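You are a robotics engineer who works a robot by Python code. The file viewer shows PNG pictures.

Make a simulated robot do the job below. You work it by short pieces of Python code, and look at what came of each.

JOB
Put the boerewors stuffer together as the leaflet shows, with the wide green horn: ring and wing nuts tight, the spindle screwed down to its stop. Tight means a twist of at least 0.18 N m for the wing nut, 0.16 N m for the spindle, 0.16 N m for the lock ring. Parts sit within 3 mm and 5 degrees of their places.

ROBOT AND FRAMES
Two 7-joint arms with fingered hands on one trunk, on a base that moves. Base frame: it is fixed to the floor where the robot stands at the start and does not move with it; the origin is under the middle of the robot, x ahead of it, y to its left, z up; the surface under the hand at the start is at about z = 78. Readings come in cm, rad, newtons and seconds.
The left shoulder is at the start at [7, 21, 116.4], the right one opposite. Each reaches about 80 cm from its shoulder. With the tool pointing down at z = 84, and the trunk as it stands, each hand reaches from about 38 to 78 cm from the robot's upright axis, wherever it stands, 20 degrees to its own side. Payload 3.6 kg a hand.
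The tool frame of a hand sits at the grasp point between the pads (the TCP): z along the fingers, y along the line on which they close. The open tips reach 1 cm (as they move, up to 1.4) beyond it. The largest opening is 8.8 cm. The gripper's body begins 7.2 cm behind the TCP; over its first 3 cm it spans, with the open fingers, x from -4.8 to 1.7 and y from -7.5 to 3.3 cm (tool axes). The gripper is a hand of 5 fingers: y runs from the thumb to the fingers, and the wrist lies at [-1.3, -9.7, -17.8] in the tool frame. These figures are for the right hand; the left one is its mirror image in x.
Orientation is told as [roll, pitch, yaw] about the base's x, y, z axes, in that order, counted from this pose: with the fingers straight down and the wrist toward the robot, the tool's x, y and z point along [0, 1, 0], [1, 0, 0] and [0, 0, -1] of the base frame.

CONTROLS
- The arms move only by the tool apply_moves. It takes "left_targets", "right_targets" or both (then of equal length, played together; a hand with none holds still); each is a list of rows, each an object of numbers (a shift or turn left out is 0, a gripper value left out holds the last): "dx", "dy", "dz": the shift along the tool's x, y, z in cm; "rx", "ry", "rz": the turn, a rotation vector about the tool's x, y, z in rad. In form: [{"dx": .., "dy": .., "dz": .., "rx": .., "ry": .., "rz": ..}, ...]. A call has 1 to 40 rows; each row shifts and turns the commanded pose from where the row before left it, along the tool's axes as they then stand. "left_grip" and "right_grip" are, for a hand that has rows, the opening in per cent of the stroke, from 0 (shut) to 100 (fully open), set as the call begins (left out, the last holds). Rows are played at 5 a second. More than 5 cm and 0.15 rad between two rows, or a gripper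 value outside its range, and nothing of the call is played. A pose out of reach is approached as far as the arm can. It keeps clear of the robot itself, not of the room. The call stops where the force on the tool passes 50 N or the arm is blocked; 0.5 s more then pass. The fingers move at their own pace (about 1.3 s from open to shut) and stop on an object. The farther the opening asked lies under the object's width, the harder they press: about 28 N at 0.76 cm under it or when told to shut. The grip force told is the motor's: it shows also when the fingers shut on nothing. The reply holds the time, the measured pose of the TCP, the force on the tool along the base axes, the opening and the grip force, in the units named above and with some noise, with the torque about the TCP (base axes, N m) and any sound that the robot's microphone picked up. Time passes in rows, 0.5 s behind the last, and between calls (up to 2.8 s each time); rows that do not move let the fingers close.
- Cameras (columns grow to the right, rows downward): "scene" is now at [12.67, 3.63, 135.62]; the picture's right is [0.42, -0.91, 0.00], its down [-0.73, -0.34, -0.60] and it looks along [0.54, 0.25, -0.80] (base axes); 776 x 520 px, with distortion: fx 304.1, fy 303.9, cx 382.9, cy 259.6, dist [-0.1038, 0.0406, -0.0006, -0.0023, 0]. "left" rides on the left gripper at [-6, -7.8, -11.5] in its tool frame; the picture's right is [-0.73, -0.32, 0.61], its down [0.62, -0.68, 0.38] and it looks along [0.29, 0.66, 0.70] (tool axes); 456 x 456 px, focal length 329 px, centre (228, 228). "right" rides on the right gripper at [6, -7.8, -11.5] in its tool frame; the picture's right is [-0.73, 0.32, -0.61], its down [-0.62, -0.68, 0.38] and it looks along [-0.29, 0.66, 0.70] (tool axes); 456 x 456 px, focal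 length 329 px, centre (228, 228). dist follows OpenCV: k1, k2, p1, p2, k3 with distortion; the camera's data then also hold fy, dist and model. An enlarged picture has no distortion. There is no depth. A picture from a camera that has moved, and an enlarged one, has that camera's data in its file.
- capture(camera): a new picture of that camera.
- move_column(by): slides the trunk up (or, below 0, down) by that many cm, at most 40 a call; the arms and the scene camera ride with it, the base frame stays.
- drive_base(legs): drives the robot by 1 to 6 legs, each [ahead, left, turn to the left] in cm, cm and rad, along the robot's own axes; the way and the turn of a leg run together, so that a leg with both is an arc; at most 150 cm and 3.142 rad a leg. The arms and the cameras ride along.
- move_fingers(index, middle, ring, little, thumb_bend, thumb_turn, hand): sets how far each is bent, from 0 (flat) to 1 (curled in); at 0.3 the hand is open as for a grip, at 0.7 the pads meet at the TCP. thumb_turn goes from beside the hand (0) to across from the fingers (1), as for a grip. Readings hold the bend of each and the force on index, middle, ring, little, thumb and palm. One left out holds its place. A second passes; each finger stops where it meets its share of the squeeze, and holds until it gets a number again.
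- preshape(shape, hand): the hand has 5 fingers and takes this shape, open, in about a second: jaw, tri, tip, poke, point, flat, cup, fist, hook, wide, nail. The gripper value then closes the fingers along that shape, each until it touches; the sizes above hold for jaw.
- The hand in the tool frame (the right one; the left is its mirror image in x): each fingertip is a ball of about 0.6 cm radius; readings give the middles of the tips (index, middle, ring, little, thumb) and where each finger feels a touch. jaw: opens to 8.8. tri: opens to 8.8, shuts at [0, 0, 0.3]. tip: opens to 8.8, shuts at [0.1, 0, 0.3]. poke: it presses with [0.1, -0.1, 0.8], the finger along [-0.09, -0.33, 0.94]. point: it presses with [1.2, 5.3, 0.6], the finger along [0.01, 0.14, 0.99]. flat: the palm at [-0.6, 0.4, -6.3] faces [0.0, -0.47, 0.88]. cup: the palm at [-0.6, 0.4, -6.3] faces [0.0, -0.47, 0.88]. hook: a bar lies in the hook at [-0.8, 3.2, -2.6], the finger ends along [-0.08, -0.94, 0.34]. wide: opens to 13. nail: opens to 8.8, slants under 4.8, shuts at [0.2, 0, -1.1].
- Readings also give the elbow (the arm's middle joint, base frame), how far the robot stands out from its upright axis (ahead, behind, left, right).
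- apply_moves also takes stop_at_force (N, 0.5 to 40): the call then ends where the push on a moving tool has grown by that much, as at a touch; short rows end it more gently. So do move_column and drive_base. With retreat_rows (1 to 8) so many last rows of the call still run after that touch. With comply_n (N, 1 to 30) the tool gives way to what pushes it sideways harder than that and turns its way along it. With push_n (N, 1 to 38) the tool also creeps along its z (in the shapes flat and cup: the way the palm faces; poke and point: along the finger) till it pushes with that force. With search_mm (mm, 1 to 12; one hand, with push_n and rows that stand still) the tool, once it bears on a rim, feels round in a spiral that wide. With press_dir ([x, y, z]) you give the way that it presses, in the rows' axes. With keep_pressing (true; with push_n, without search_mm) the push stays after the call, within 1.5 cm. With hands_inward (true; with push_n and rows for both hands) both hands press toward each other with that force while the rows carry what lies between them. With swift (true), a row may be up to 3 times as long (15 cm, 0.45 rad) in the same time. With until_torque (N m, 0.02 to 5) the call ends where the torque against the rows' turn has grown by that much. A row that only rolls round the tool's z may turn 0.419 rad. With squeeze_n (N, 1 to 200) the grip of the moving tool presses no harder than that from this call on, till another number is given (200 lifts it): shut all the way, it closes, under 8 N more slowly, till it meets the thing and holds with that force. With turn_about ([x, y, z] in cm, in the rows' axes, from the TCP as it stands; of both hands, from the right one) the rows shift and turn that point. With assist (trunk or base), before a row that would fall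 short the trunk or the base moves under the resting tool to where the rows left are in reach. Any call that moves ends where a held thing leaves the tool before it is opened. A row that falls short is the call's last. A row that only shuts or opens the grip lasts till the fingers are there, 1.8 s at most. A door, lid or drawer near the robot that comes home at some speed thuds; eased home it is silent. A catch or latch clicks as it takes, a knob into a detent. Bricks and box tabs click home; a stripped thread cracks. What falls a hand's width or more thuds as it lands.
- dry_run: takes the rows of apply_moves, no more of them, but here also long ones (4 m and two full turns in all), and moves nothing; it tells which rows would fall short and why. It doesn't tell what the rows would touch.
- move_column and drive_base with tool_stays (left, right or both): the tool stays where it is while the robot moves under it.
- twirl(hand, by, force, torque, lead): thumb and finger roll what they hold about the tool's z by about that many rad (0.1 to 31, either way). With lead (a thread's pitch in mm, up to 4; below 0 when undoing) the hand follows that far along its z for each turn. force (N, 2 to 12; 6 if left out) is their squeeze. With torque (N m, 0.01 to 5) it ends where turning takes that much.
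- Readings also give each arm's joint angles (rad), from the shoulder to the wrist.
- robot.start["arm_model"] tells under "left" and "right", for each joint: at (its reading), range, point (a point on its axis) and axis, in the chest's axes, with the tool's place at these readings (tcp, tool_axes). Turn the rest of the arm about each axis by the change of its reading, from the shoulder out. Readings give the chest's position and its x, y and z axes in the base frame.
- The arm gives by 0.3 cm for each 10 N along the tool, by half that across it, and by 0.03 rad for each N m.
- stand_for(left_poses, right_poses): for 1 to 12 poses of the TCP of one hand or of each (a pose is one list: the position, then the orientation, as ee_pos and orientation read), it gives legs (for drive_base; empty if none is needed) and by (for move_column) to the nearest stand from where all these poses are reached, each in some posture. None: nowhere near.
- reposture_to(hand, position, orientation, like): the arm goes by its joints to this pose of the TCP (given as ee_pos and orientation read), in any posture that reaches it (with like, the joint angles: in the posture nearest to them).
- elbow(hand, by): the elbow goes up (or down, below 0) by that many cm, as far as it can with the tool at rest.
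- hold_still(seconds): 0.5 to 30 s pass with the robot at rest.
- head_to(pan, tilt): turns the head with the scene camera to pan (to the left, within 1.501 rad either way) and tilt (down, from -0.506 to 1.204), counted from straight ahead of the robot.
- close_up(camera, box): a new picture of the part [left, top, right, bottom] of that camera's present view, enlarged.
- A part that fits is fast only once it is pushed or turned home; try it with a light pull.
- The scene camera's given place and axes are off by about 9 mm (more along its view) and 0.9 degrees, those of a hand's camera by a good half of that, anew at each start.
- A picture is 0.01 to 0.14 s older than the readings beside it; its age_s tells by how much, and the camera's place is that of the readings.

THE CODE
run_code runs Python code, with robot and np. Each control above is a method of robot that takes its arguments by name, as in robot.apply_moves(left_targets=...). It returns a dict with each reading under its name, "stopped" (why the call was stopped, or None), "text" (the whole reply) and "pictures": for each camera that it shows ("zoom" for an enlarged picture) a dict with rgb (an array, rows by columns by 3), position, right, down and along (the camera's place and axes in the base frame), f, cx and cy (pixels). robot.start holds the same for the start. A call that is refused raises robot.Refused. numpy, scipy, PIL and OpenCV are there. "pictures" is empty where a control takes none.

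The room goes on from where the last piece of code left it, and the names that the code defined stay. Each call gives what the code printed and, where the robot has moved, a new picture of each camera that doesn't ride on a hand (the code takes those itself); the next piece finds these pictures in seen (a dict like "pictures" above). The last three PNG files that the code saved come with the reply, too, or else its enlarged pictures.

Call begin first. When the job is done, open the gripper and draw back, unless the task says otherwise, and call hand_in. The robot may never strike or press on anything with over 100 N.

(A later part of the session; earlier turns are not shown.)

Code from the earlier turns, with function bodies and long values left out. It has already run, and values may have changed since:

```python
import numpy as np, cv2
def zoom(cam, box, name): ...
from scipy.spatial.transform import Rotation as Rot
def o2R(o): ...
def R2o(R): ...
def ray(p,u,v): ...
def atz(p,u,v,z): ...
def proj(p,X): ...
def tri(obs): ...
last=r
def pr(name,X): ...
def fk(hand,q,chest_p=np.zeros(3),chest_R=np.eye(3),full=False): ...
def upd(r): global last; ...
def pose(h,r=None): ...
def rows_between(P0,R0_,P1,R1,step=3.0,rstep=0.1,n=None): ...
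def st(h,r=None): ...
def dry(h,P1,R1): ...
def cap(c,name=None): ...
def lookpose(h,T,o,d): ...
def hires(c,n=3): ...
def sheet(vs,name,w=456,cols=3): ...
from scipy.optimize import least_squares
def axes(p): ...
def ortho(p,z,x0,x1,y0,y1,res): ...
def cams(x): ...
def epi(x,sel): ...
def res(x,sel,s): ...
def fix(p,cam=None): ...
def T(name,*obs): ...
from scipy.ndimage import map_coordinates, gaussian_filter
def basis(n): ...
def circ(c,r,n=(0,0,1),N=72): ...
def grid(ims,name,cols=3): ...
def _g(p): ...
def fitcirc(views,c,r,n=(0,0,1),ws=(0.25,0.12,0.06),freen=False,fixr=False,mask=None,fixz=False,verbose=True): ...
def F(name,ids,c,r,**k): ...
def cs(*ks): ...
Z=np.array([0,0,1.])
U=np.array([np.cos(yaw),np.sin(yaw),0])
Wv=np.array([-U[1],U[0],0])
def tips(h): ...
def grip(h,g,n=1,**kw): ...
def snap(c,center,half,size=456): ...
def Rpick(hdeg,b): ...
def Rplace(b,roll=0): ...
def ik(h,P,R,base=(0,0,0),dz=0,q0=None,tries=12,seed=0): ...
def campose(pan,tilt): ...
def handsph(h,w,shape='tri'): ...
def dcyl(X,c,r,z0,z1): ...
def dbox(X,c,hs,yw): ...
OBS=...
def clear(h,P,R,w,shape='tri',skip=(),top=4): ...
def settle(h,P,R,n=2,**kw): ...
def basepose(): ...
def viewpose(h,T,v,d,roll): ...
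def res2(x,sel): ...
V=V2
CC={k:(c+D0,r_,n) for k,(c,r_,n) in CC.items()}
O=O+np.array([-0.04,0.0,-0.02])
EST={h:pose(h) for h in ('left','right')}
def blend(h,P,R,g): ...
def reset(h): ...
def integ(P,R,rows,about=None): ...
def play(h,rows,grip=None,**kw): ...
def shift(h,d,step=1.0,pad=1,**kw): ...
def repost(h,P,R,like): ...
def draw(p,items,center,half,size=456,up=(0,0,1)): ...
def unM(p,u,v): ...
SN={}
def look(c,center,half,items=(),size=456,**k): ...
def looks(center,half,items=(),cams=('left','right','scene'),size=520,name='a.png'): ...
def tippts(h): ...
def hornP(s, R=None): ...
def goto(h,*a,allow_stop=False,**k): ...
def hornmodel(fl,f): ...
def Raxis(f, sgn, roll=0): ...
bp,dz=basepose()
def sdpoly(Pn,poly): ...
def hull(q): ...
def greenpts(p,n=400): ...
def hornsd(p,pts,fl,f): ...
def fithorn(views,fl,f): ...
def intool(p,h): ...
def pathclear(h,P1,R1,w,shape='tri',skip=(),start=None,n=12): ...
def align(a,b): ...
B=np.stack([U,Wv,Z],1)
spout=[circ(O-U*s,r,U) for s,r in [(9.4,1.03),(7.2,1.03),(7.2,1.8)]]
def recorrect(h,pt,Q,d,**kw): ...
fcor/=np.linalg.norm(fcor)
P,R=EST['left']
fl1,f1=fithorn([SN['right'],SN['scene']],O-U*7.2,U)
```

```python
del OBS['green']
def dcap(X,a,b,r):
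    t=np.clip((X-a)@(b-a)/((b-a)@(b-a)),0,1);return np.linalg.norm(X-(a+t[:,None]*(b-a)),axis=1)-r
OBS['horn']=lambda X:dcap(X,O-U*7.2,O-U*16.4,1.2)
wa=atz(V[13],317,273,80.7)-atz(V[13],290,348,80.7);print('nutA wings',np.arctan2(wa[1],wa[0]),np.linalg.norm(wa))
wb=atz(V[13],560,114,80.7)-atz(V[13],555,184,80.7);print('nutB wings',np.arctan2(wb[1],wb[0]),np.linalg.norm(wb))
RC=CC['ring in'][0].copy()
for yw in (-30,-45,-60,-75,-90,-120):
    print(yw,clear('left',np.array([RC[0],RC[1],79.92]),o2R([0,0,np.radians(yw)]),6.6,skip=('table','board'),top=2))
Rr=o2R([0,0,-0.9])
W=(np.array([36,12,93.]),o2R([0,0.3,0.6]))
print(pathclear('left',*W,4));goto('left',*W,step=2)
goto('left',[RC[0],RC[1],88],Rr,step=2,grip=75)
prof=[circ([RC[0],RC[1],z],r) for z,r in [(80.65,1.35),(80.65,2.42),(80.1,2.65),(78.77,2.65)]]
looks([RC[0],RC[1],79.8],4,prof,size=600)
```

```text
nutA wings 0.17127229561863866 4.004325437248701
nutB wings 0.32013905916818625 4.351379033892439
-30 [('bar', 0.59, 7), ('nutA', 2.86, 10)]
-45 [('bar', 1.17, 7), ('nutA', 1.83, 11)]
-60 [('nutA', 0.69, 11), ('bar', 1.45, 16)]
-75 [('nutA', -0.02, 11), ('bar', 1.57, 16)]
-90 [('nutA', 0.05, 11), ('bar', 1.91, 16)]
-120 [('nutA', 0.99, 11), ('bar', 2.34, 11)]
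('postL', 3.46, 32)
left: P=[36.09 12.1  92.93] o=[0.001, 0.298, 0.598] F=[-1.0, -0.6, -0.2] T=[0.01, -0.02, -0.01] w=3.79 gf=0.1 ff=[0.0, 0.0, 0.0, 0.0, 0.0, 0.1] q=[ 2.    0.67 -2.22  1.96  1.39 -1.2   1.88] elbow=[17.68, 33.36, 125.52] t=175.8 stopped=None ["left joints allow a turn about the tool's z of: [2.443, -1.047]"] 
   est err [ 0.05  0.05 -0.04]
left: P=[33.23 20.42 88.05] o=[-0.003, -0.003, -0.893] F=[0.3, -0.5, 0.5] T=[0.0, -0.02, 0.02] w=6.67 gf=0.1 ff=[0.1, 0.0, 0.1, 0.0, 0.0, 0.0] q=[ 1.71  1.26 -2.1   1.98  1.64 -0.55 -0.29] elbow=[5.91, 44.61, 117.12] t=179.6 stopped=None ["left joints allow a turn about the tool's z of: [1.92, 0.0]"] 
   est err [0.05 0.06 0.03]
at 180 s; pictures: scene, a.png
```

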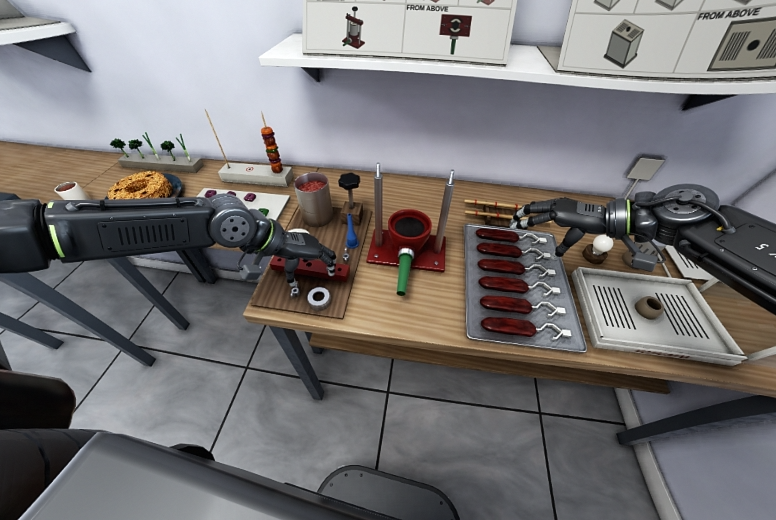

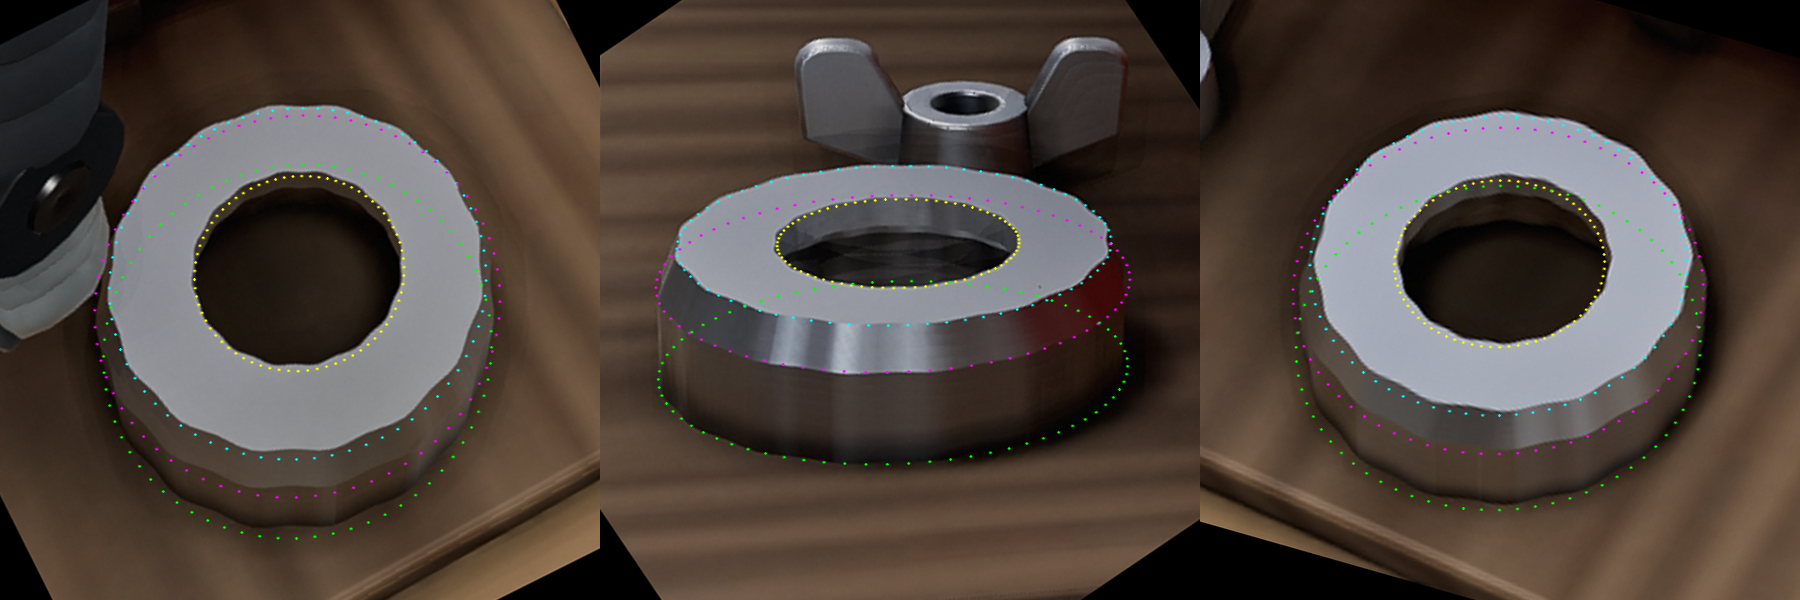

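```python
def Rring(pitch,roll,b=0): return Rot.from_rotvec(Wv*np.radians(pitch)).as_matrix()@Rplace(b,roll)
for pitch in (5,10):
  for roll in (40,55,70,90):
    R=Rring(pitch,roll);print(pitch,roll,clear('left',O-U*13.2,R,6.4,skip=('horn',),top=3),[(round(m,2),q,e) for m,q,e in ik('left',O-U*19.5,R,bp,dz,tries=3)[:1]])
Rs=Rring(8,50);Rr=o2R([0,0,-0.85])
Ws=[(np.array([RC[0],RC[1],79.9]),Rr),(np.array([RC[0],RC[1]-1,84]),Rr),(np.array([32.5,9,85.5]),o2R([0,-0.3,-1.4])),(O-U*20.5+Z*0.3,Rs),(O-U*13.2,Rs)]
prev=EST['left'];rows=[]
for w in Ws:
    print(pathclear('left',*w,5.3,start=prev,skip=('horn',)));rows+=rows_between(*prev,*w,5,.15);prev=w
print(len(rows),robot.dry_run(left_targets=rows)['text'])
```

```text
5 40 [('table', 1.27, 2), ('board', 4.59, 32), ('plate', 6.53, 0)] [(np.float64(0.4), array([ 0.2 ,  0.63, -0.95,  2.11, -0.23, -0.83, -1.23]), array([ 1.2 , 32.14, 91.63]))]
5 55 [('table', 0.57, 2), ('plate', 6.49, 0), ('cup', 6.92, 10)] [(np.float64(0.39), array([ 0.06,  0.43, -0.75,  2.12, -0.16, -1.02, -1.75]), array([-1.84, 26.96, 88.38]))]
5 70 [('table', 0.16, 2), ('plate', 6.48, 0), ('cup', 6.76, 10)] [(np.float64(0.22), array([ 0.03,  0.28, -0.69,  2.1 , -0.26, -1.2 , -2.06]), array([-2.76, 22.71, 86.97]))]
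5 90 [('table', 0.13, 2), ('plate', 6.48, 0), ('cup', 6.67, 10)] [(np.float64(0.12), array([-0.07,  0.02, -0.59,  2.04, -0.53, -1.29, -2.5 ]), array([-5.59, 14.91, 86.07]))]
10 40 [('table', 1.57, 2), ('board', 5.48, 32), ('plate', 6.79, 0)] [(np.float64(0.38), array([ 0.05,  0.49, -0.71,  2.13, -0.02, -0.88, -1.57]), array([-2.06, 28.62, 89.05]))]
10 55 [('table', 0.88, 2), ('cup', 6.65, 10), ('plate', 6.8, 0)] [(np.float64(0.3), array([ 0.11,  0.43, -0.74,  2.14, -0.05, -1.11, -1.76]), array([-0.57, 27.  , 88.6 ]))]
10 70 [('table', 0.48, 2), ('cup', 6.45, 10), ('plate', 6.79, 5)] [(np.float64(0.11), array([ 0.08,  0.29, -0.7 ,  2.11, -0.15, -1.3 , -2.05]), array([-1.04, 23.04, 87.27]))]
10 90 [('table', 0.44, 2), ('cup', 6.34, 10), ('plate', 6.81, 5)] [(np.float64(0.09), array([ 1.63,  0.19, -2.4 ,  2.05,  0.52, -1.32, -0.72]), array([ 24.78,  19.68, 116.69]))]
('board', 0.1, 10)
('board', 0.1, 10)
('bar', 2.94, 5)
('table', 1.67, 2)
('table', 1.37, 2)
22 every row is in reach
left fingertips at the last pose, as now bent (base frame): [[40.6, 1.1, 80.1], [41.0, 0.0, 81.0], [36.4, 1.4, 86.0], [36.0, 0.7, 86.7], [41.1, 5.7, 86.6]]
at 180 s; pictures: scene
```

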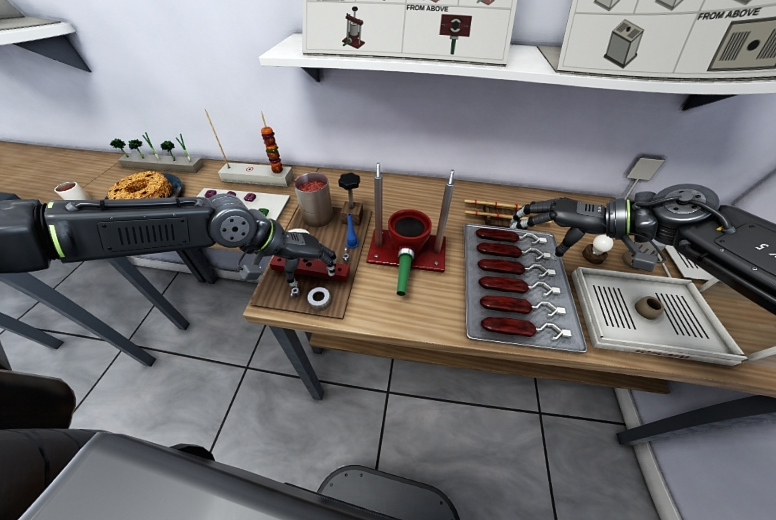

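```python
Pr=np.array([RC[0],RC[1],79.87])
goto('left',Pr+[0,0,2],Rr,step=1.5)
goto('left',Pr,Rr,step=0.4,stop_at_force=3)
play('left',[{}]*5,grip=0,squeeze_n=7);st('left')
play('left',[{}]*2,grip=0,squeeze_n=12)
goto('left',Pr+[0,0,0.8],Rr,step=.4);tips('left')
def ringmodel(c,n): # c: centre of lip face, n: axis toward the open side
    return [circ(c,1.35,n),circ(c,2.42,n),circ(c+0.55*n,2.63,n),circ(c+1.88*n,2.63,n)]
looks([RC[0],RC[1],80.6],4.5,ringmodel(np.array([RC[0],RC[1],81.45]),-Z),size=600)
```

```text
left: P=[33.09 20.33 82.01] o=[0.0, 0.003, -0.851] F=[-0.3, -0.3, 0.5] T=[0.02, -0.02, -0.01] w=6.67 gf=0.1 ff=[0.1, 0.0, 0.1, 0.0, 0.0, 0.0] q=[ 1.57  1.19 -2.14  1.9   1.49 -0.39 -0.18] elbow=[7.56, 43.78, 115.35] t=181.4 stopped=None ["left joints allow a turn about the tool's z of: [0.0, 0.0]"] 
   est err [-0.01  0.01  0.04]
left: P=[32.98 20.28 79.85] o=[0.0, 0.003, -0.853] F=[-0.9, -0.2, -0.3] T=[-0.02, 0.03, 0.02] w=6.67 gf=0.1 ff=[0.1, 0.0, 0.0, 0.0, 0.0, 0.1] q=[ 1.51  1.15 -2.14  1.86  1.46 -0.35 -0.17] elbow=[8.41, 43.29, 114.66] t=183.1 stopped=None ["left joints allow a turn about the tool's z of: [0.0, 0.0]"] 
   est err [-0.04 -0.   -0.01]
left: P=[32.98 20.28 79.84] o=[0.0, 0.001, -0.851] F=[0.6, -0.4, 0.4] T=[0.0, -0.02, -0.02] w=4.48 gf=7.4 ff=[2.7, 3.9, 0.0, 0.1, 6.6, 0.1] q=[ 1.51  1.15 -2.14  1.86  1.46 -0.34 -0.17] elbow=[8.41, 43.29, 114.66] t=185.2 stopped=None ["left joints allow a turn about the tool's z of: [0.0, 0.0]"] {'left_mean force': [0.29, 0.11, -0.07], 'left_touch': [[-0.72, 2.18, 0.33], [0.51, 2.31, 0.26], None, None, [-0.07, -2.8, 0.14]]}
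left: P=[33.08 20.37 80.63] o=[-0.002, 0.001, -0.851] F=[0.0, 0.6, -0.4] T=[0.01, 0.04, -0.02] w=4.3 gf=11.8 ff=[6.0, 6.3, 0.1, 0.0, 12.3, 0.0] q=[ 1.53  1.17 -2.13  1.88  1.47 -0.36 -0.17] elbow=[8.14, 43.51, 114.47] t=186.9 stopped=None ["left joints allow a turn about the tool's z of: [0.0, 0.0]"] {'left_touch': [[-0.71, 2.1, 0.27], [0.49, 2.29, 0.31], None, None, [-0.1, -2.74, 0.16]]}
   est err [-0.01  0.02 -0.01]
tri 4.3 [0.52, 0.52, 1.0, 1.0, 0.49, 1.0] [[-0.78, 2.62, 0.33], [0.76, 2.57, 0.3], [2.09, -0.38, -5.5], [3.13, -0.46, -5.91], [0.02, -3.2, 0.18]]
at 187 s; pictures: scene, a.png
```

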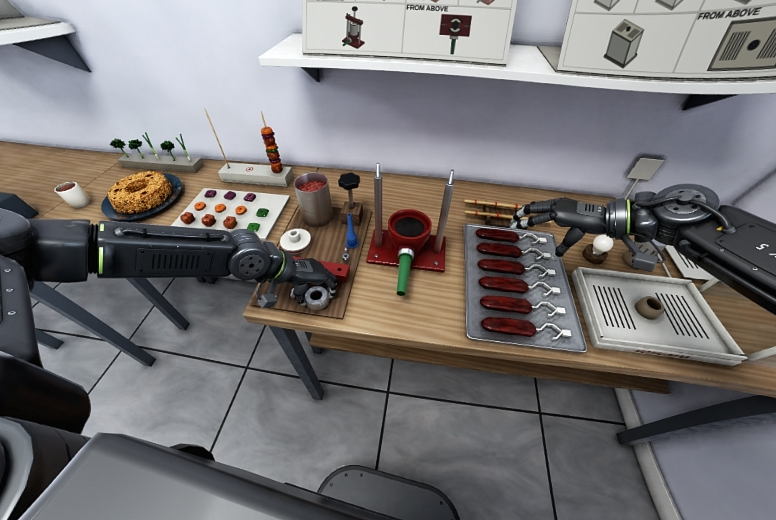

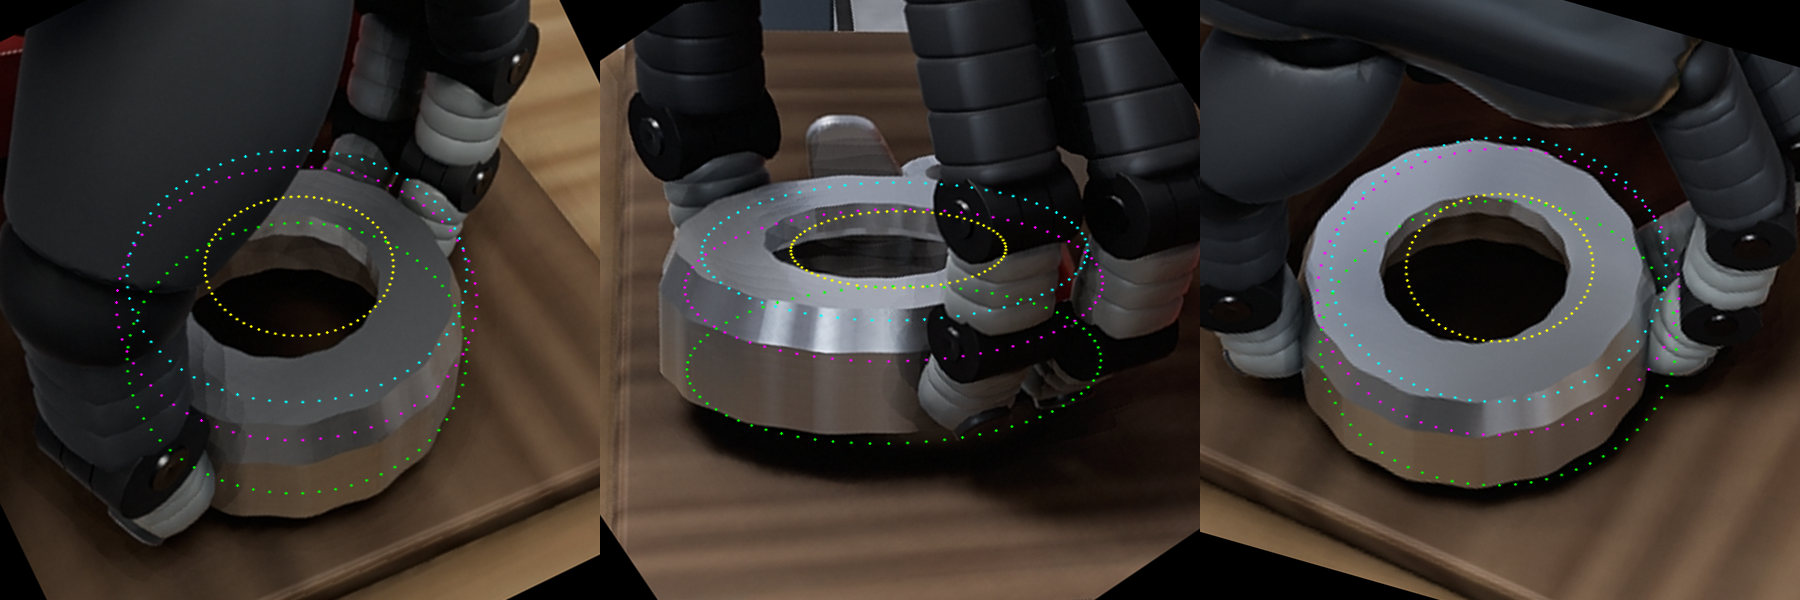

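```python
P,R=pose('left')
c0=P+R@[-0.1,-0.35,-0.8]
c1,r1,n1=fitcirc([SN['left'],SN['right'],SN['scene']],c0,1.35,-Z,ws=(0.2,0.1,0.06),fixr=True)
rt=R.T@(c1-P);print('ring lip centre in tool',rt)
Rs=Rring(9,38)
HT=O-U*17.2-Z*0.25   # horn tip
Ps=HT-U*3.0-Rs@rt+Z*0.05
Ws=[(np.array([RC[0],RC[1]-1,83]),Rr),(np.array([33,11,84.5]),o2R([0,-0.2,-1.3])),(Ps,Rs)]
prev=EST['left'];rows=[]
for w in Ws:
    print(pathclear('left',*w,4.6,start=prev));rows+=rows_between(*prev,*w,2,.11);prev=w
t=robot.dry_run(left_targets=rows)['text'];print(len(rows),t)
if t.startswith('every row'):
    play('left',rows+[{}]);st('left')
    P,R=pose('left')
    looks(HT-U*1,5,ringmodel(P+R@rt,R[:,2])+[circ(HT,1.0,U)],size=600)
```

```text
c [32.88 20.58 81.45] dia 2.70 n [-0. -0. -1.] res 0.020 228
ring lip centre in tool [-0.02 -0.29 -0.82]
('board', 0.86, 10)
('bar', 2.8, 5)
('horn', 1.2, 5)
23 every row is in reach
left fingertips at the last pose, as now bent (base frame): [[34.6, 0.6, 80.8], [34.9, -0.3, 82.0], [29.5, 0.7, 85.8], [29.3, 0.1, 86.7], [34.8, 4.7, 85.0]]
left: P=[34.48  1.99 83.17] o=[1.37, 0.65, -1.598] F=[0.1, -0.1, -1.3] T=[0.02, 0.01, -0.01] w=4.27 gf=12.4 ff=[6.1, 6.3, 0.0, 0.0, 11.9, 0.0] q=[ 1.12  0.7  -1.97  2.11 -0.3  -1.02 -0.33] elbow=[16.13, 33.88, 104.91] t=192.2 stopped=None ["left joints allow a turn about the tool's z of: [1.396, -3.491]"] {'left_touch': [[-0.72, 2.19, 0.31], [0.47, 2.33, 0.24], None, None, [-0.06, -2.75, 0.28]]}
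at 192 s; pictures: scene, a.png
```

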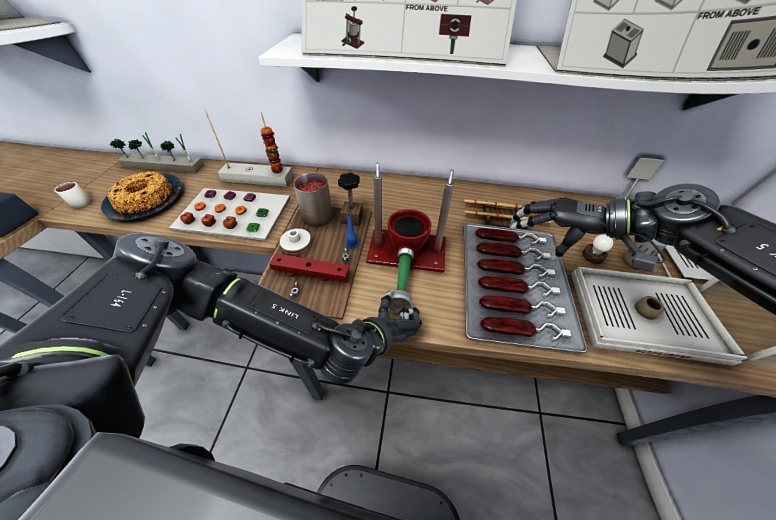

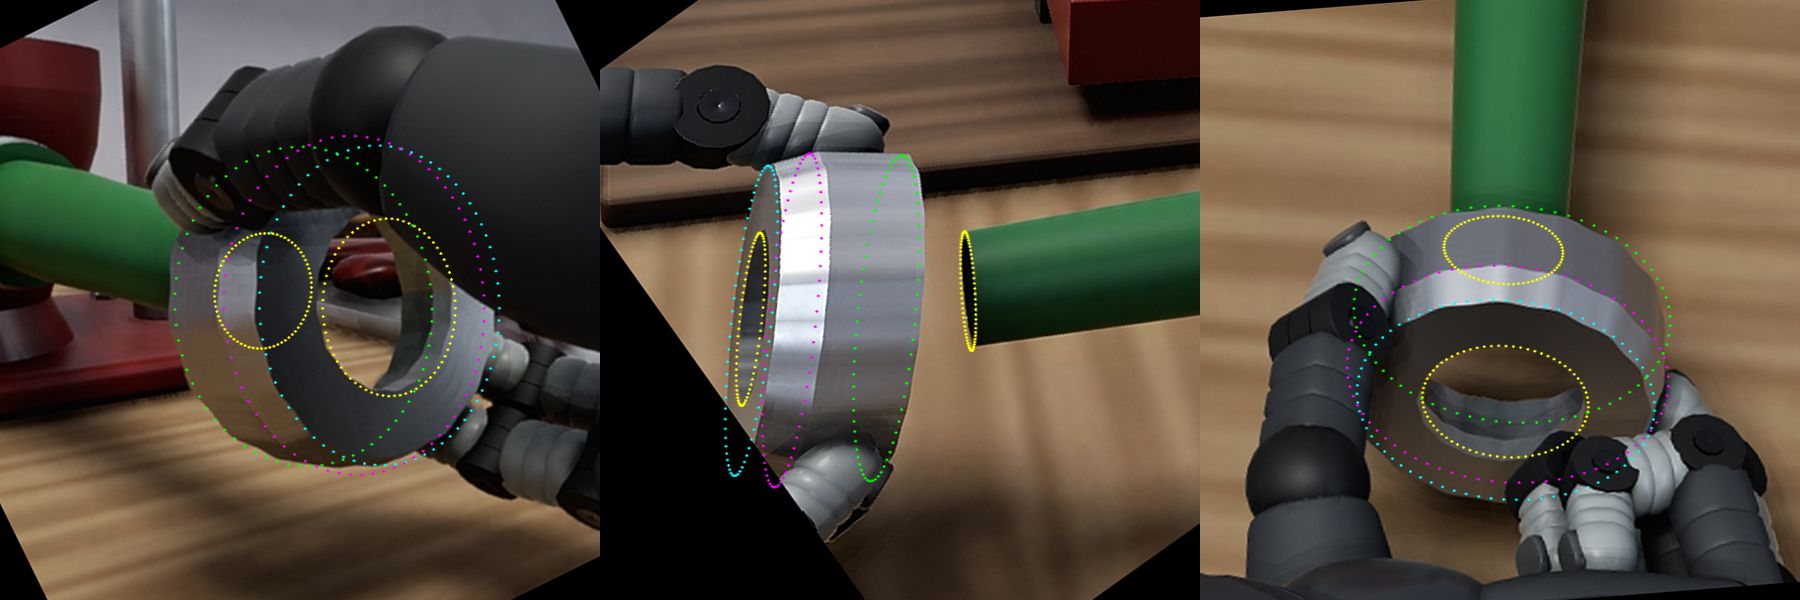

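```python
shift('left',-0.15*Wv+1.5*U,step=0.5,stop_at_force=2.5,pad=0);st('left')
if not last['stopped']:
    shift('left',5.5*U+0.08*Z,step=0.5,stop_at_force=2.5,pad=3);st('left')
P,R=pose('left');print((P+R@rt-O)@B)
looks(O-U*13,7,ringmodel(P+R@rt,R[:,2])+[circ(HT,1.0,U)],size=600)
```

```text
left: P=[35.94  2.16 83.11] o=[1.37, 0.65, -1.596] F=[0.2, -0.1, -1.0] T=[0.0, 0.02, 0.01] w=4.27 gf=11.8 ff=[6.0, 6.1, 0.0, 0.0, 11.9, 0.0] q=[ 1.14  0.7  -1.96  2.07 -0.28 -0.98 -0.33] elbow=[16.54, 33.92, 105.13] t=193.4 stopped=None ["left joints allow a turn about the tool's z of: [1.396, -3.491]"] {'left_touch': [[-0.7, 2.21, 0.3], [0.47, 2.27, 0.3], None, None, [-0.12, -2.74, 0.19]]}
left: P=[41.55  2.54 83.13] o=[1.37, 0.65, -1.596] F=[0.4, 0.0, -0.9] T=[-0.01, -0.01, 0.0] w=4.27 gf=12.2 ff=[6.1, 6.1, 0.0, 0.0, 11.8, 0.0] q=[ 1.19  0.67 -1.92  1.91 -0.21 -0.82 -0.34] elbow=[17.34, 32.95, 106.15] t=196.5 stopped=None ["left joints allow a turn about the tool's z of: [1.571, -3.491]"] {'left_mean force': [0.22, 0.23, -0.58], 'left_touch': [[-0.69, 2.17, 0.35], [0.46, 2.2, 0.33], None, None, [-0.09, -2.83, 0.23]]}
[-13.2   -0.33  -0.13]
at 197 s; pictures: scene, a.png
```

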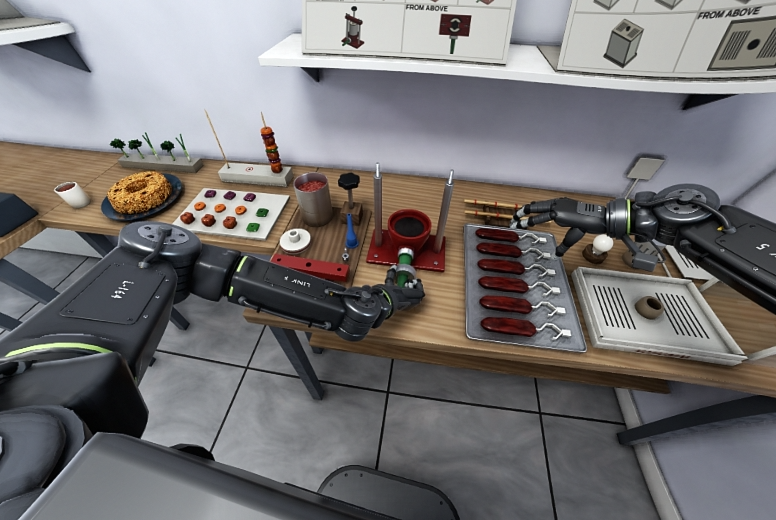

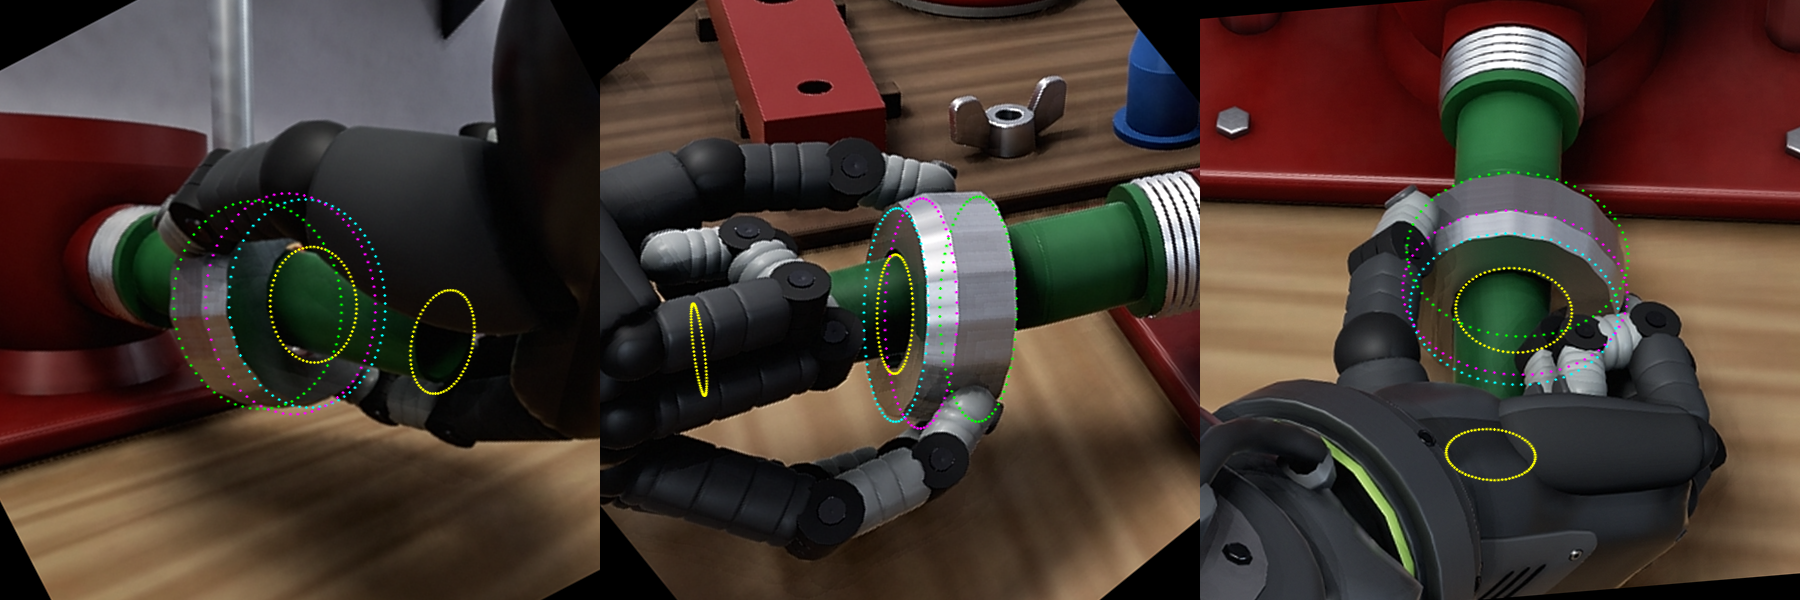

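```python
shift('left',0.8*U+0.1*Wv,step=0.25,stop_at_force=2,pad=2);st('left')
shift('left',-0.15*Z,step=0.1,pad=2);st('left')
play('left',[{}]*4,grip=70);st('left')
P,R=pose('left');print((P+R@rt-O)@B)
looks(O-U*12,7,ringmodel(P+R@rt,R[:,2])+[circ(HT,1.0,U)],size=600)
```

```text
left: P=[42.23  2.8  83.24] o=[1.37, 0.65, -1.596] F=[0.0, -0.8, -1.0] T=[-0.01, -0.03, -0.01] w=4.27 gf=11.1 ff=[6.0, 6.6, 0.0, 0.1, 11.9, 0.0] q=[ 1.2   0.66 -1.94  1.88 -0.21 -0.8  -0.32] elbow=[17.81, 33.16, 106.83] t=198.0 stopped=None ["left joints allow a turn about the tool's z of: [1.571, -3.491]"] {'left_mean force': [0.07, 0.27, -0.48], 'left_touch': [[-0.69, 2.2, 0.26], [0.54, 2.32, 0.39], None, None, [-0.11, -2.82, 0.15]]}
left: P=[42.21  2.92 83.06] o=[1.37, 0.65, -1.596] F=[-1.0, 1.0, 0.6] T=[-0.02, 0.01, -0.02] w=4.22 gf=12.3 ff=[5.8, 7.1, 0.0, 0.0, 12.9, 0.0] q=[ 1.2   0.66 -1.94  1.88 -0.21 -0.8  -0.32] elbow=[17.74, 32.99, 106.46] t=198.9 stopped=None ["left joints allow a turn about the tool's z of: [1.571, -3.491]"] {'left_mean force': [0.02, 0.92, 0.35], 'left_touch': [[-0.67, 2.19, 0.32], [0.48, 2.31, 0.34], None, None, [-0.05, -2.81, 0.15]]}
left: P=[42.21  2.89 83.07] o=[1.37, 0.65, -1.596] F=[-0.1, -1.0, 0.2] T=[0.05, 0.0, -0.01] w=6.25 gf=0.1 ff=[0.0, 0.1, 0.0, 0.1, 0.0, 0.1] q=[ 1.2   0.66 -1.94  1.88 -0.21 -0.8  -0.32] elbow=[17.74, 32.99, 106.46] t=200.7 stopped=None ["left joints allow a turn about the tool's z of: [1.571, -3.491]"] {'left_mean force': [0.04, 0.04, -0.04]}
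[-12.51  -0.04  -0.19]
at 201 s; pictures: scene, a.png
```

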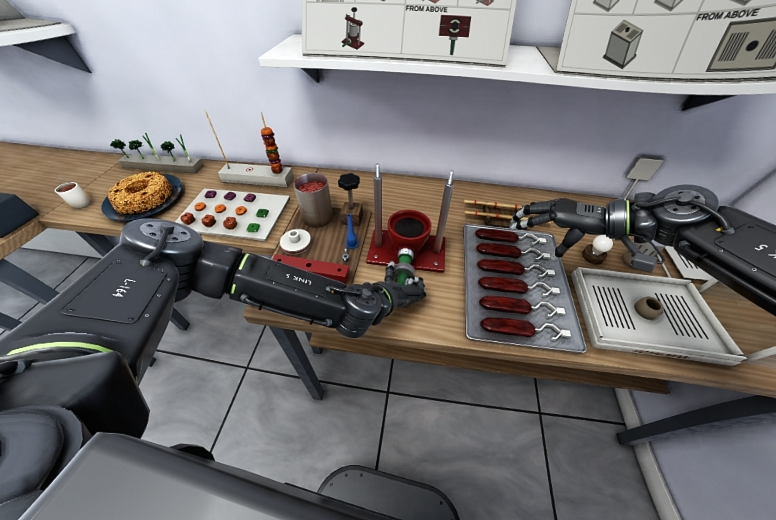

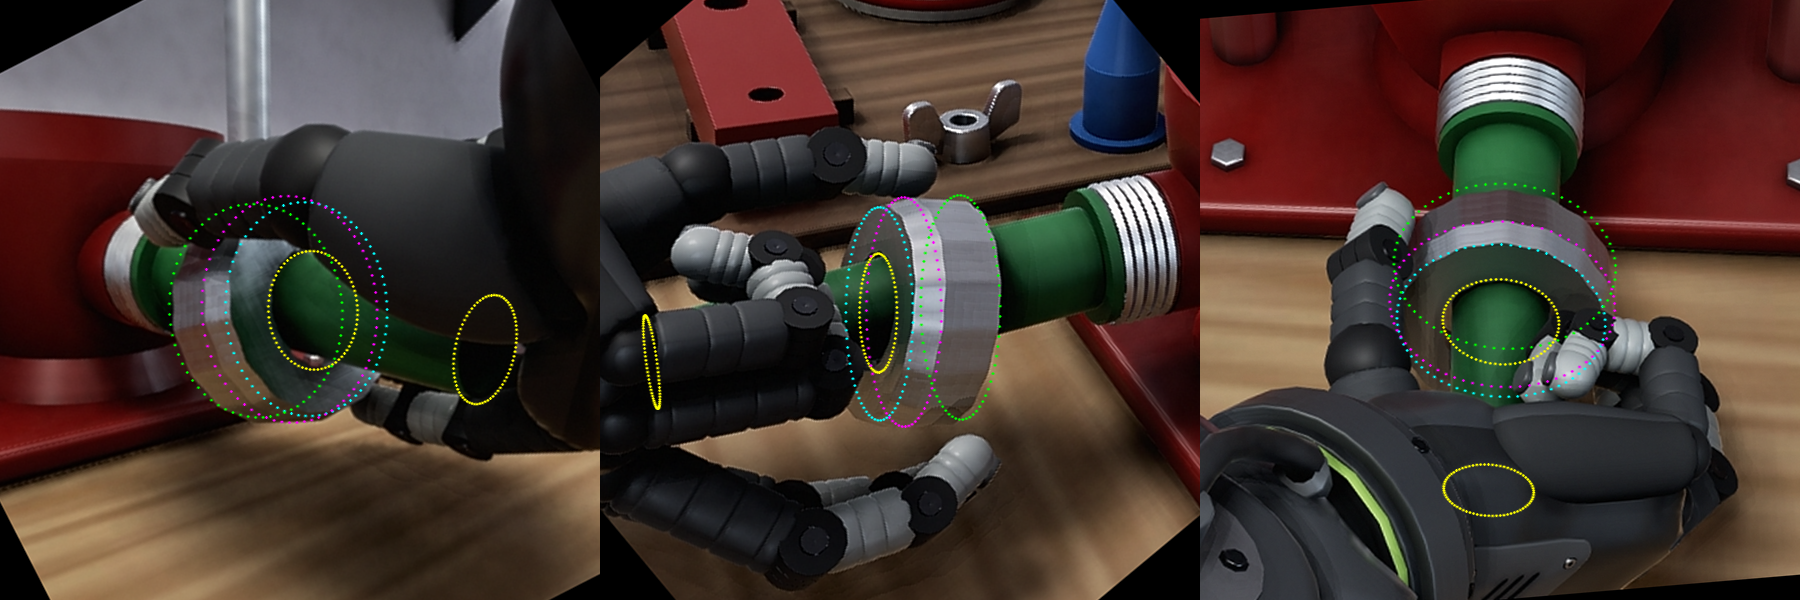

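```python
shift('left',-7.2*U+0.25*Z,step=1.0,stop_at_force=2.5,pad=0);st('left')
assert not last['stopped']
P,R=EST['left']
goto('left',P+[0,0,4],R,step=2,pad=0)
R2=Rring(10,0,48)
goto('left',O-U*13.3+Z*5,R2,step=2,grip=78)
nr=Rot.from_rotvec(Wv*np.radians(10)).apply(U);cr=O-U*12.5-Z*0.4
looks(O-U*11.5,5,ringmodel(cr,nr),size=600)
```

```text
left: P=[35.15  2.17 83.37] o=[1.37, 0.65, -1.596] F=[0.1, 0.5, -0.1] T=[-0.04, -0.03, 0.02] w=6.25 gf=0.0 ff=[0.0, 0.1, 0.0, 0.0, 0.1, 0.1] q=[ 1.11  0.71 -1.95  2.1  -0.29 -1.   -0.35] elbow=[15.84, 33.87, 105.11] t=204.1 stopped=None ["left joints allow a turn about the tool's z of: [1.396, -3.491]"] 
left: P=[35.28  2.31 87.41] o=[1.369, 0.65, -1.598] F=[-0.2, 0.1, 0.1] T=[-0.02, 0.03, 0.0] w=6.25 gf=0.0 ff=[0.0, 0.1, 0.0, 0.0, 0.0, 0.0] q=[ 1.21  0.74 -1.95  2.2  -0.18 -1.04 -0.39] elbow=[16.38, 34.94, 107.52] t=205.0 stopped=None ["left joints allow a turn about the tool's z of: [1.571, -3.491]"] 
   est err [0.05 0.05 0.03]
left: P=[40.5   2.97 88.36] o=[0.562, 0.004, -1.476] F=[-0.1, 0.4, -1.0] T=[-0.02, 0.02, 0.0] w=6.9 gf=0.0 ff=[0.0, 0.0, 0.1, 0.1, 0.0, 0.0] q=[ 1.41  0.8  -1.78  1.91  0.92 -0.53 -0.24] elbow=[16.8, 36.3, 112.54] t=208.8 stopped=None ["left joints allow a turn about the tool's z of: [3.665, -2.269]"] 
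   est err [-0.04 -0.01 -0.06]
at 209 s; pictures: scene, a.png
```

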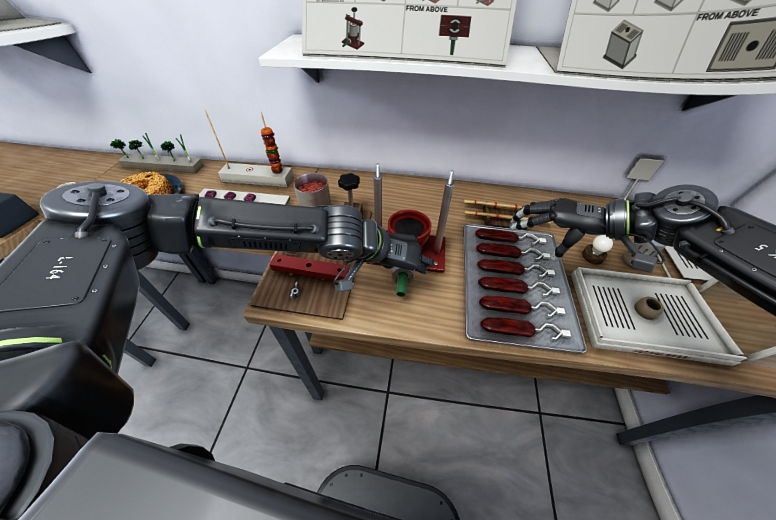

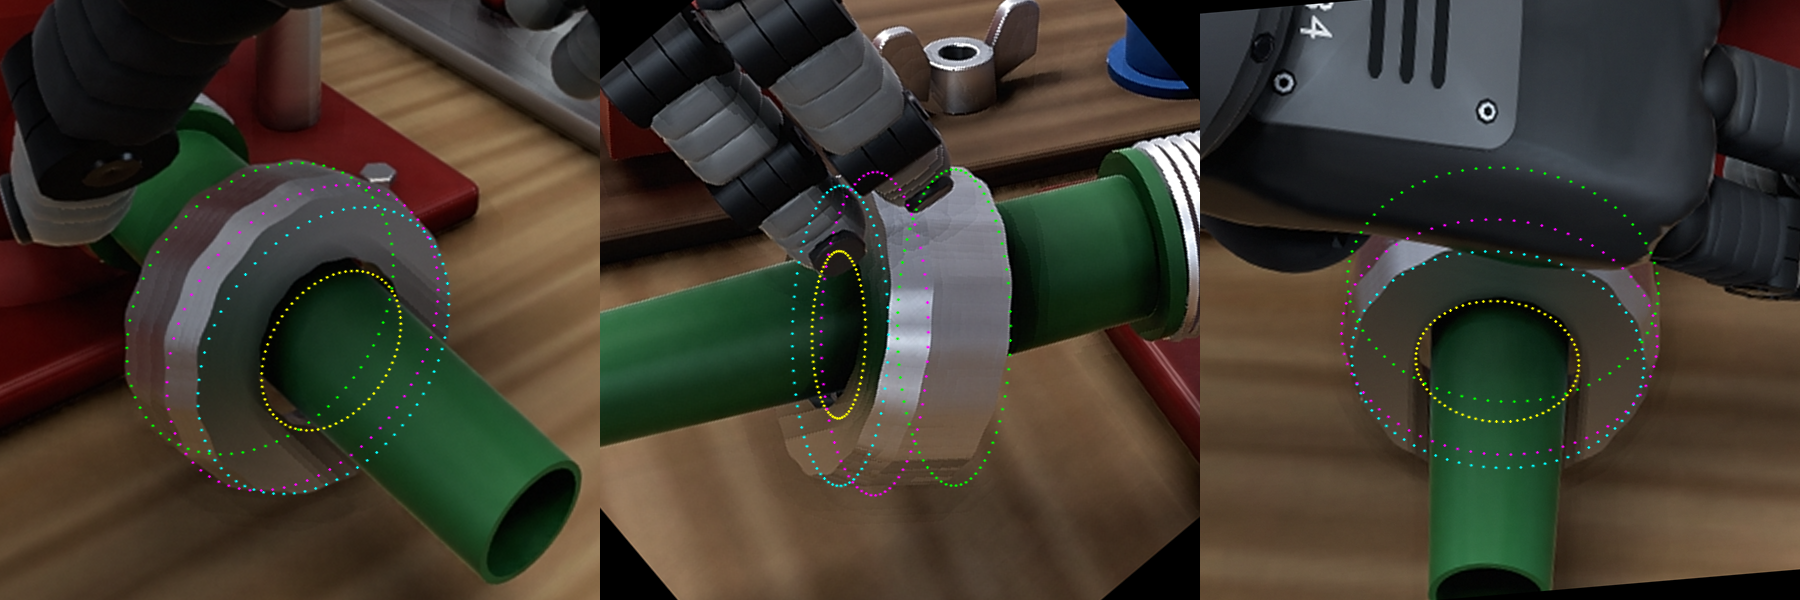

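```python
def edgeobs(p,X,ok,w,thr=0.1):
    u=proj(p,X);t=np.roll(u,-1,0)-np.roll(u,1,0);t/=np.linalg.norm(t,axis=1)[:,None]+1e-9;nn=np.stack([t[:,1],-t[:,0]],1)
    d=np.dot(X.mean(0)-p['position'],p['along']);wp=max(2.5,w*p['f']/d);s=np.linspace(-wp,wp,31)
    q=u[:,None]+s[None,:,None]*nn[:,None]-0.5
    H,W=p['rgb'].shape[:2];ok=ok&(u[:,0]>wp)&(u[:,0]<W-wp)&(u[:,1]>wp)&(u[:,1]<H-wp)
    G=_g(p);pr_=np.stack([map_coordinates(G[k],[q[...,1],q[...,0]],order=1,mode='nearest') for k in range(3)],-1)
    g=np.linalg.norm(np.gradient(pr_,s,axis=1),axis=-1);k=g.argmax(1);gm=g.max(1)
    ok=ok&(k>0)&(k<30)&(gm>thr)
    return ok,u+s[k][:,None]*nn,nn,d/p['f']
def occl(p,X,hands=('left',),shape='tri'):
    ok=np.ones(len(X),bool);C_=p['position']
    for h in hands:
        P,R=pose(h);S=handsph(h,last[h+'_grip_width'],shape)[:-1];Sc=S[:,:3]@R.T+P
        D=X-C_;L=np.linalg.norm(D,axis=1);D=D/L[:,None];t=D@(Sc-C_).T
        dd=np.sqrt(np.maximum(((Sc-C_)**2).sum(1)[None]-t*t,0))
        ok&=~((dd<S[None,:,3]*1.15)&(t<L[:,None])&(t>3)).any(1)
    return ok
def fitrev(views,prof,c,n,ws=(0.3,0.15,0.08,0.06),hands=('left',),shape='tri',verbose=True,fixn=False):
    """prof: (axial, radius, [(normal axial, normal radial) of the adjoining faces])"""
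    c=np.array(c,float);n=np.array(n,float)/np.linalg.norm(n)
    for w in ws:
        obs=[]
        for p in views:
            for ax,r,nm in prof:
                X=circ(c+ax*n,r,n,90);er=(X-c-ax*n)/r;v=p['position']-X;v/=np.linalg.norm(v,axis=1)[:,None]
                ok=np.zeros(90,bool)
                for a_,b_ in nm: ok|=((a_*n+b_*er)*v).sum(1)>0.1
                ok&=occl(p,X,hands,shape)
                obs.append((p,X-c)+edgeobs(p,X,ok,w))
        a,b,_=basis(n)
        def rs(z):
            R=Rot.from_rotvec(a*z[3]+b*z[4]).as_matrix()
            return np.concatenate([np.sum((proj(p,c+z[:3]+X@R.T)-q)*nn,1)[ok]*sc for p,X,ok,q,nn,sc in obs]+[z[3:]*(1e3 if fixn else 0.01)])
        o=least_squares(rs,np.zeros(5),loss='cauchy',f_scale=w/4);z=o.x
        c=c+z[:3];n=Rot.from_rotvec(a*z[3]+b*z[4]).apply(n)
    if verbose: print('c',c,'rel',(c-O)@B,'n',np.round(n@B,3).tolist(),'res %.3f'%np.median(np.abs(o.fun)),len(o.fun))
    return c,n
RPROF=[(0,1.35,[(-1,0)]),(0,2.42,[(-1,0),(-.36,.93)]),(0.55,2.63,[(0,1)]),(1.88,2.63,[(0,1)])]
vs=[SN['left'],SN['right'],SN['scene']]
nr=Rot.from_rotvec(Wv*np.radians(17)).apply(U);cr=O-U*12.5-Z*0.3
cr,nr=fitrev(vs,RPROF,cr,nr)
grid([draw(p,ringmodel(cr,nr),O-U*11.5,4.5,600) for p in vs],'a.png')
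```

```text
c [41.33  3.15 83.4 ] rel [-12.58   0.06  -0.15] n [0.962, 0.008, -0.274] res 0.022 422
at 209 s; pictures: a.png
```

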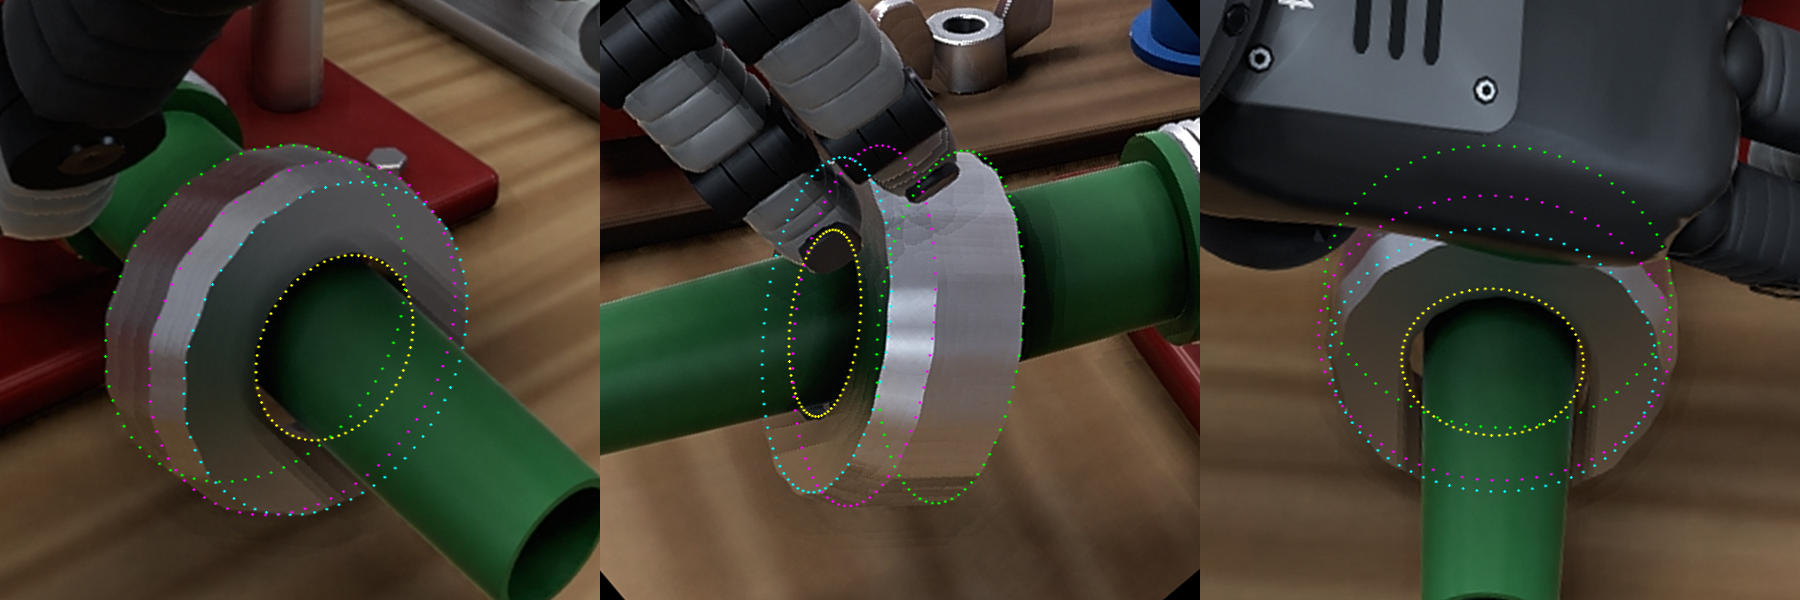

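```python
R2=align(U,nr)@Rplace(43,0)
gc=cr+1.2*nr
P2=gc-R2@[0.02,-0.22,0.3]
goto('left',P2+Z*1.5,R2,step=1.5,pad=0)
goto('left',P2,R2,step=0.5,stop_at_force=2.5)
play('left',[{}]*5,grip=0,squeeze_n=7);st('left')
play('left',[{}]*1,grip=0,squeeze_n=10)
vs=[snap(c,gc,5) for c in ('left','right','scene')]
cr2,nr2=fitrev(vs,RPROF,cr,nr)
Q=align(nr2,U)
tgt=O+U*((cr2-O)@U+0.5)-Z*0.12
recorrect('left',cr2,Q,tgt-cr2)
looks(O-U*11,5,ringmodel(tgt,U),size=600)
vs=[SN['left'],SN['right'],SN['scene']];cr3,nr3=fitrev(vs,RPROF,tgt,U)
```

```text
left: P=[42.39  3.22 84.7 ] o=[0.544, 0.001, -1.468] F=[0.1, -0.8, 0.7] T=[-0.04, -0.02, -0.01] w=6.9 gf=0.1 ff=[0.1, 0.0, 0.0, 0.0, 0.1, 0.0] q=[ 1.39  0.73 -1.85  1.77  0.95 -0.44 -0.27] elbow=[17.83, 34.45, 111.84] t=209.9 stopped=None ["left joints allow a turn about the tool's z of: [3.491, -2.269]"] 
   est err [ 0.02  0.06 -0.04]
left: P=[42.36  2.91 83.31] o=[0.546, 0.0, -1.469] F=[0.3, -0.1, -0.4] T=[-0.02, -0.03, 0.01] w=6.9 gf=0.1 ff=[0.1, 0.0, 0.0, 0.0, 0.0, 0.1] q=[ 1.35  0.72 -1.84  1.75  0.91 -0.43 -0.26] elbow=[18.01, 34.45, 110.56] t=210.9 stopped=None ["left joints allow a turn about the tool's z of: [0.175, -2.269]"] 
   est err [ 0.01 -0.04 -0.  ]
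left: P=[42.36  2.92 83.3 ] o=[0.546, 0.0, -1.469] F=[0.0, 0.7, 0.9] T=[0.0, 0.01, 0.0] w=4.51 gf=7.0 ff=[2.9, 3.5, 0.0, 0.1, 6.6, 0.0] q=[ 1.35  0.72 -1.84  1.75  0.91 -0.43 -0.26] elbow=[18.01, 34.45, 110.56] t=213.4 stopped=None ["left joints allow a turn about the tool's z of: [0.175, -2.269]"] {'left_mean force': [-0.26, 0.32, -0.11], 'left_touch': [[-0.68, 2.39, 0.34], [0.7, 2.47, 0.4], None, None, [-0.16, -2.71, 0.3]]}
c [41.28  3.02 83.18] rel [-12.64  -0.06  -0.37] n [0.959, -0.029, -0.282] res 0.020 218
left: P=[42.62  3.17 83.86] o=[0.83, -0.008, -1.443] F=[-0.2, -0.3, -1.2] T=[0.0, 0.01, -0.03] w=4.44 gf=9.9 ff=[4.9, 4.4, 0.0, 0.0, 9.1, 0.0] q=[ 1.05  0.77 -1.57  1.85  0.28 -0.53 -0.05] elbow=[14.52, 35.62, 104.61] t=216.5 stopped=None ["left joints allow a turn about the tool's z of: [2.967, -2.094]"] {'left_touch': [[-0.69, 2.47, 0.3], [0.71, 2.43, 0.42], None, None, [-0.11, -2.68, 0.27]]}
   est err [-0.04  0.01 -0.  ]
c [41.67  3.23 83.67] rel [-12.23   0.11   0.12] n [0.999, 0.032, 0.016] res 0.014 145
at 216 s; pictures: scene, a.png
```

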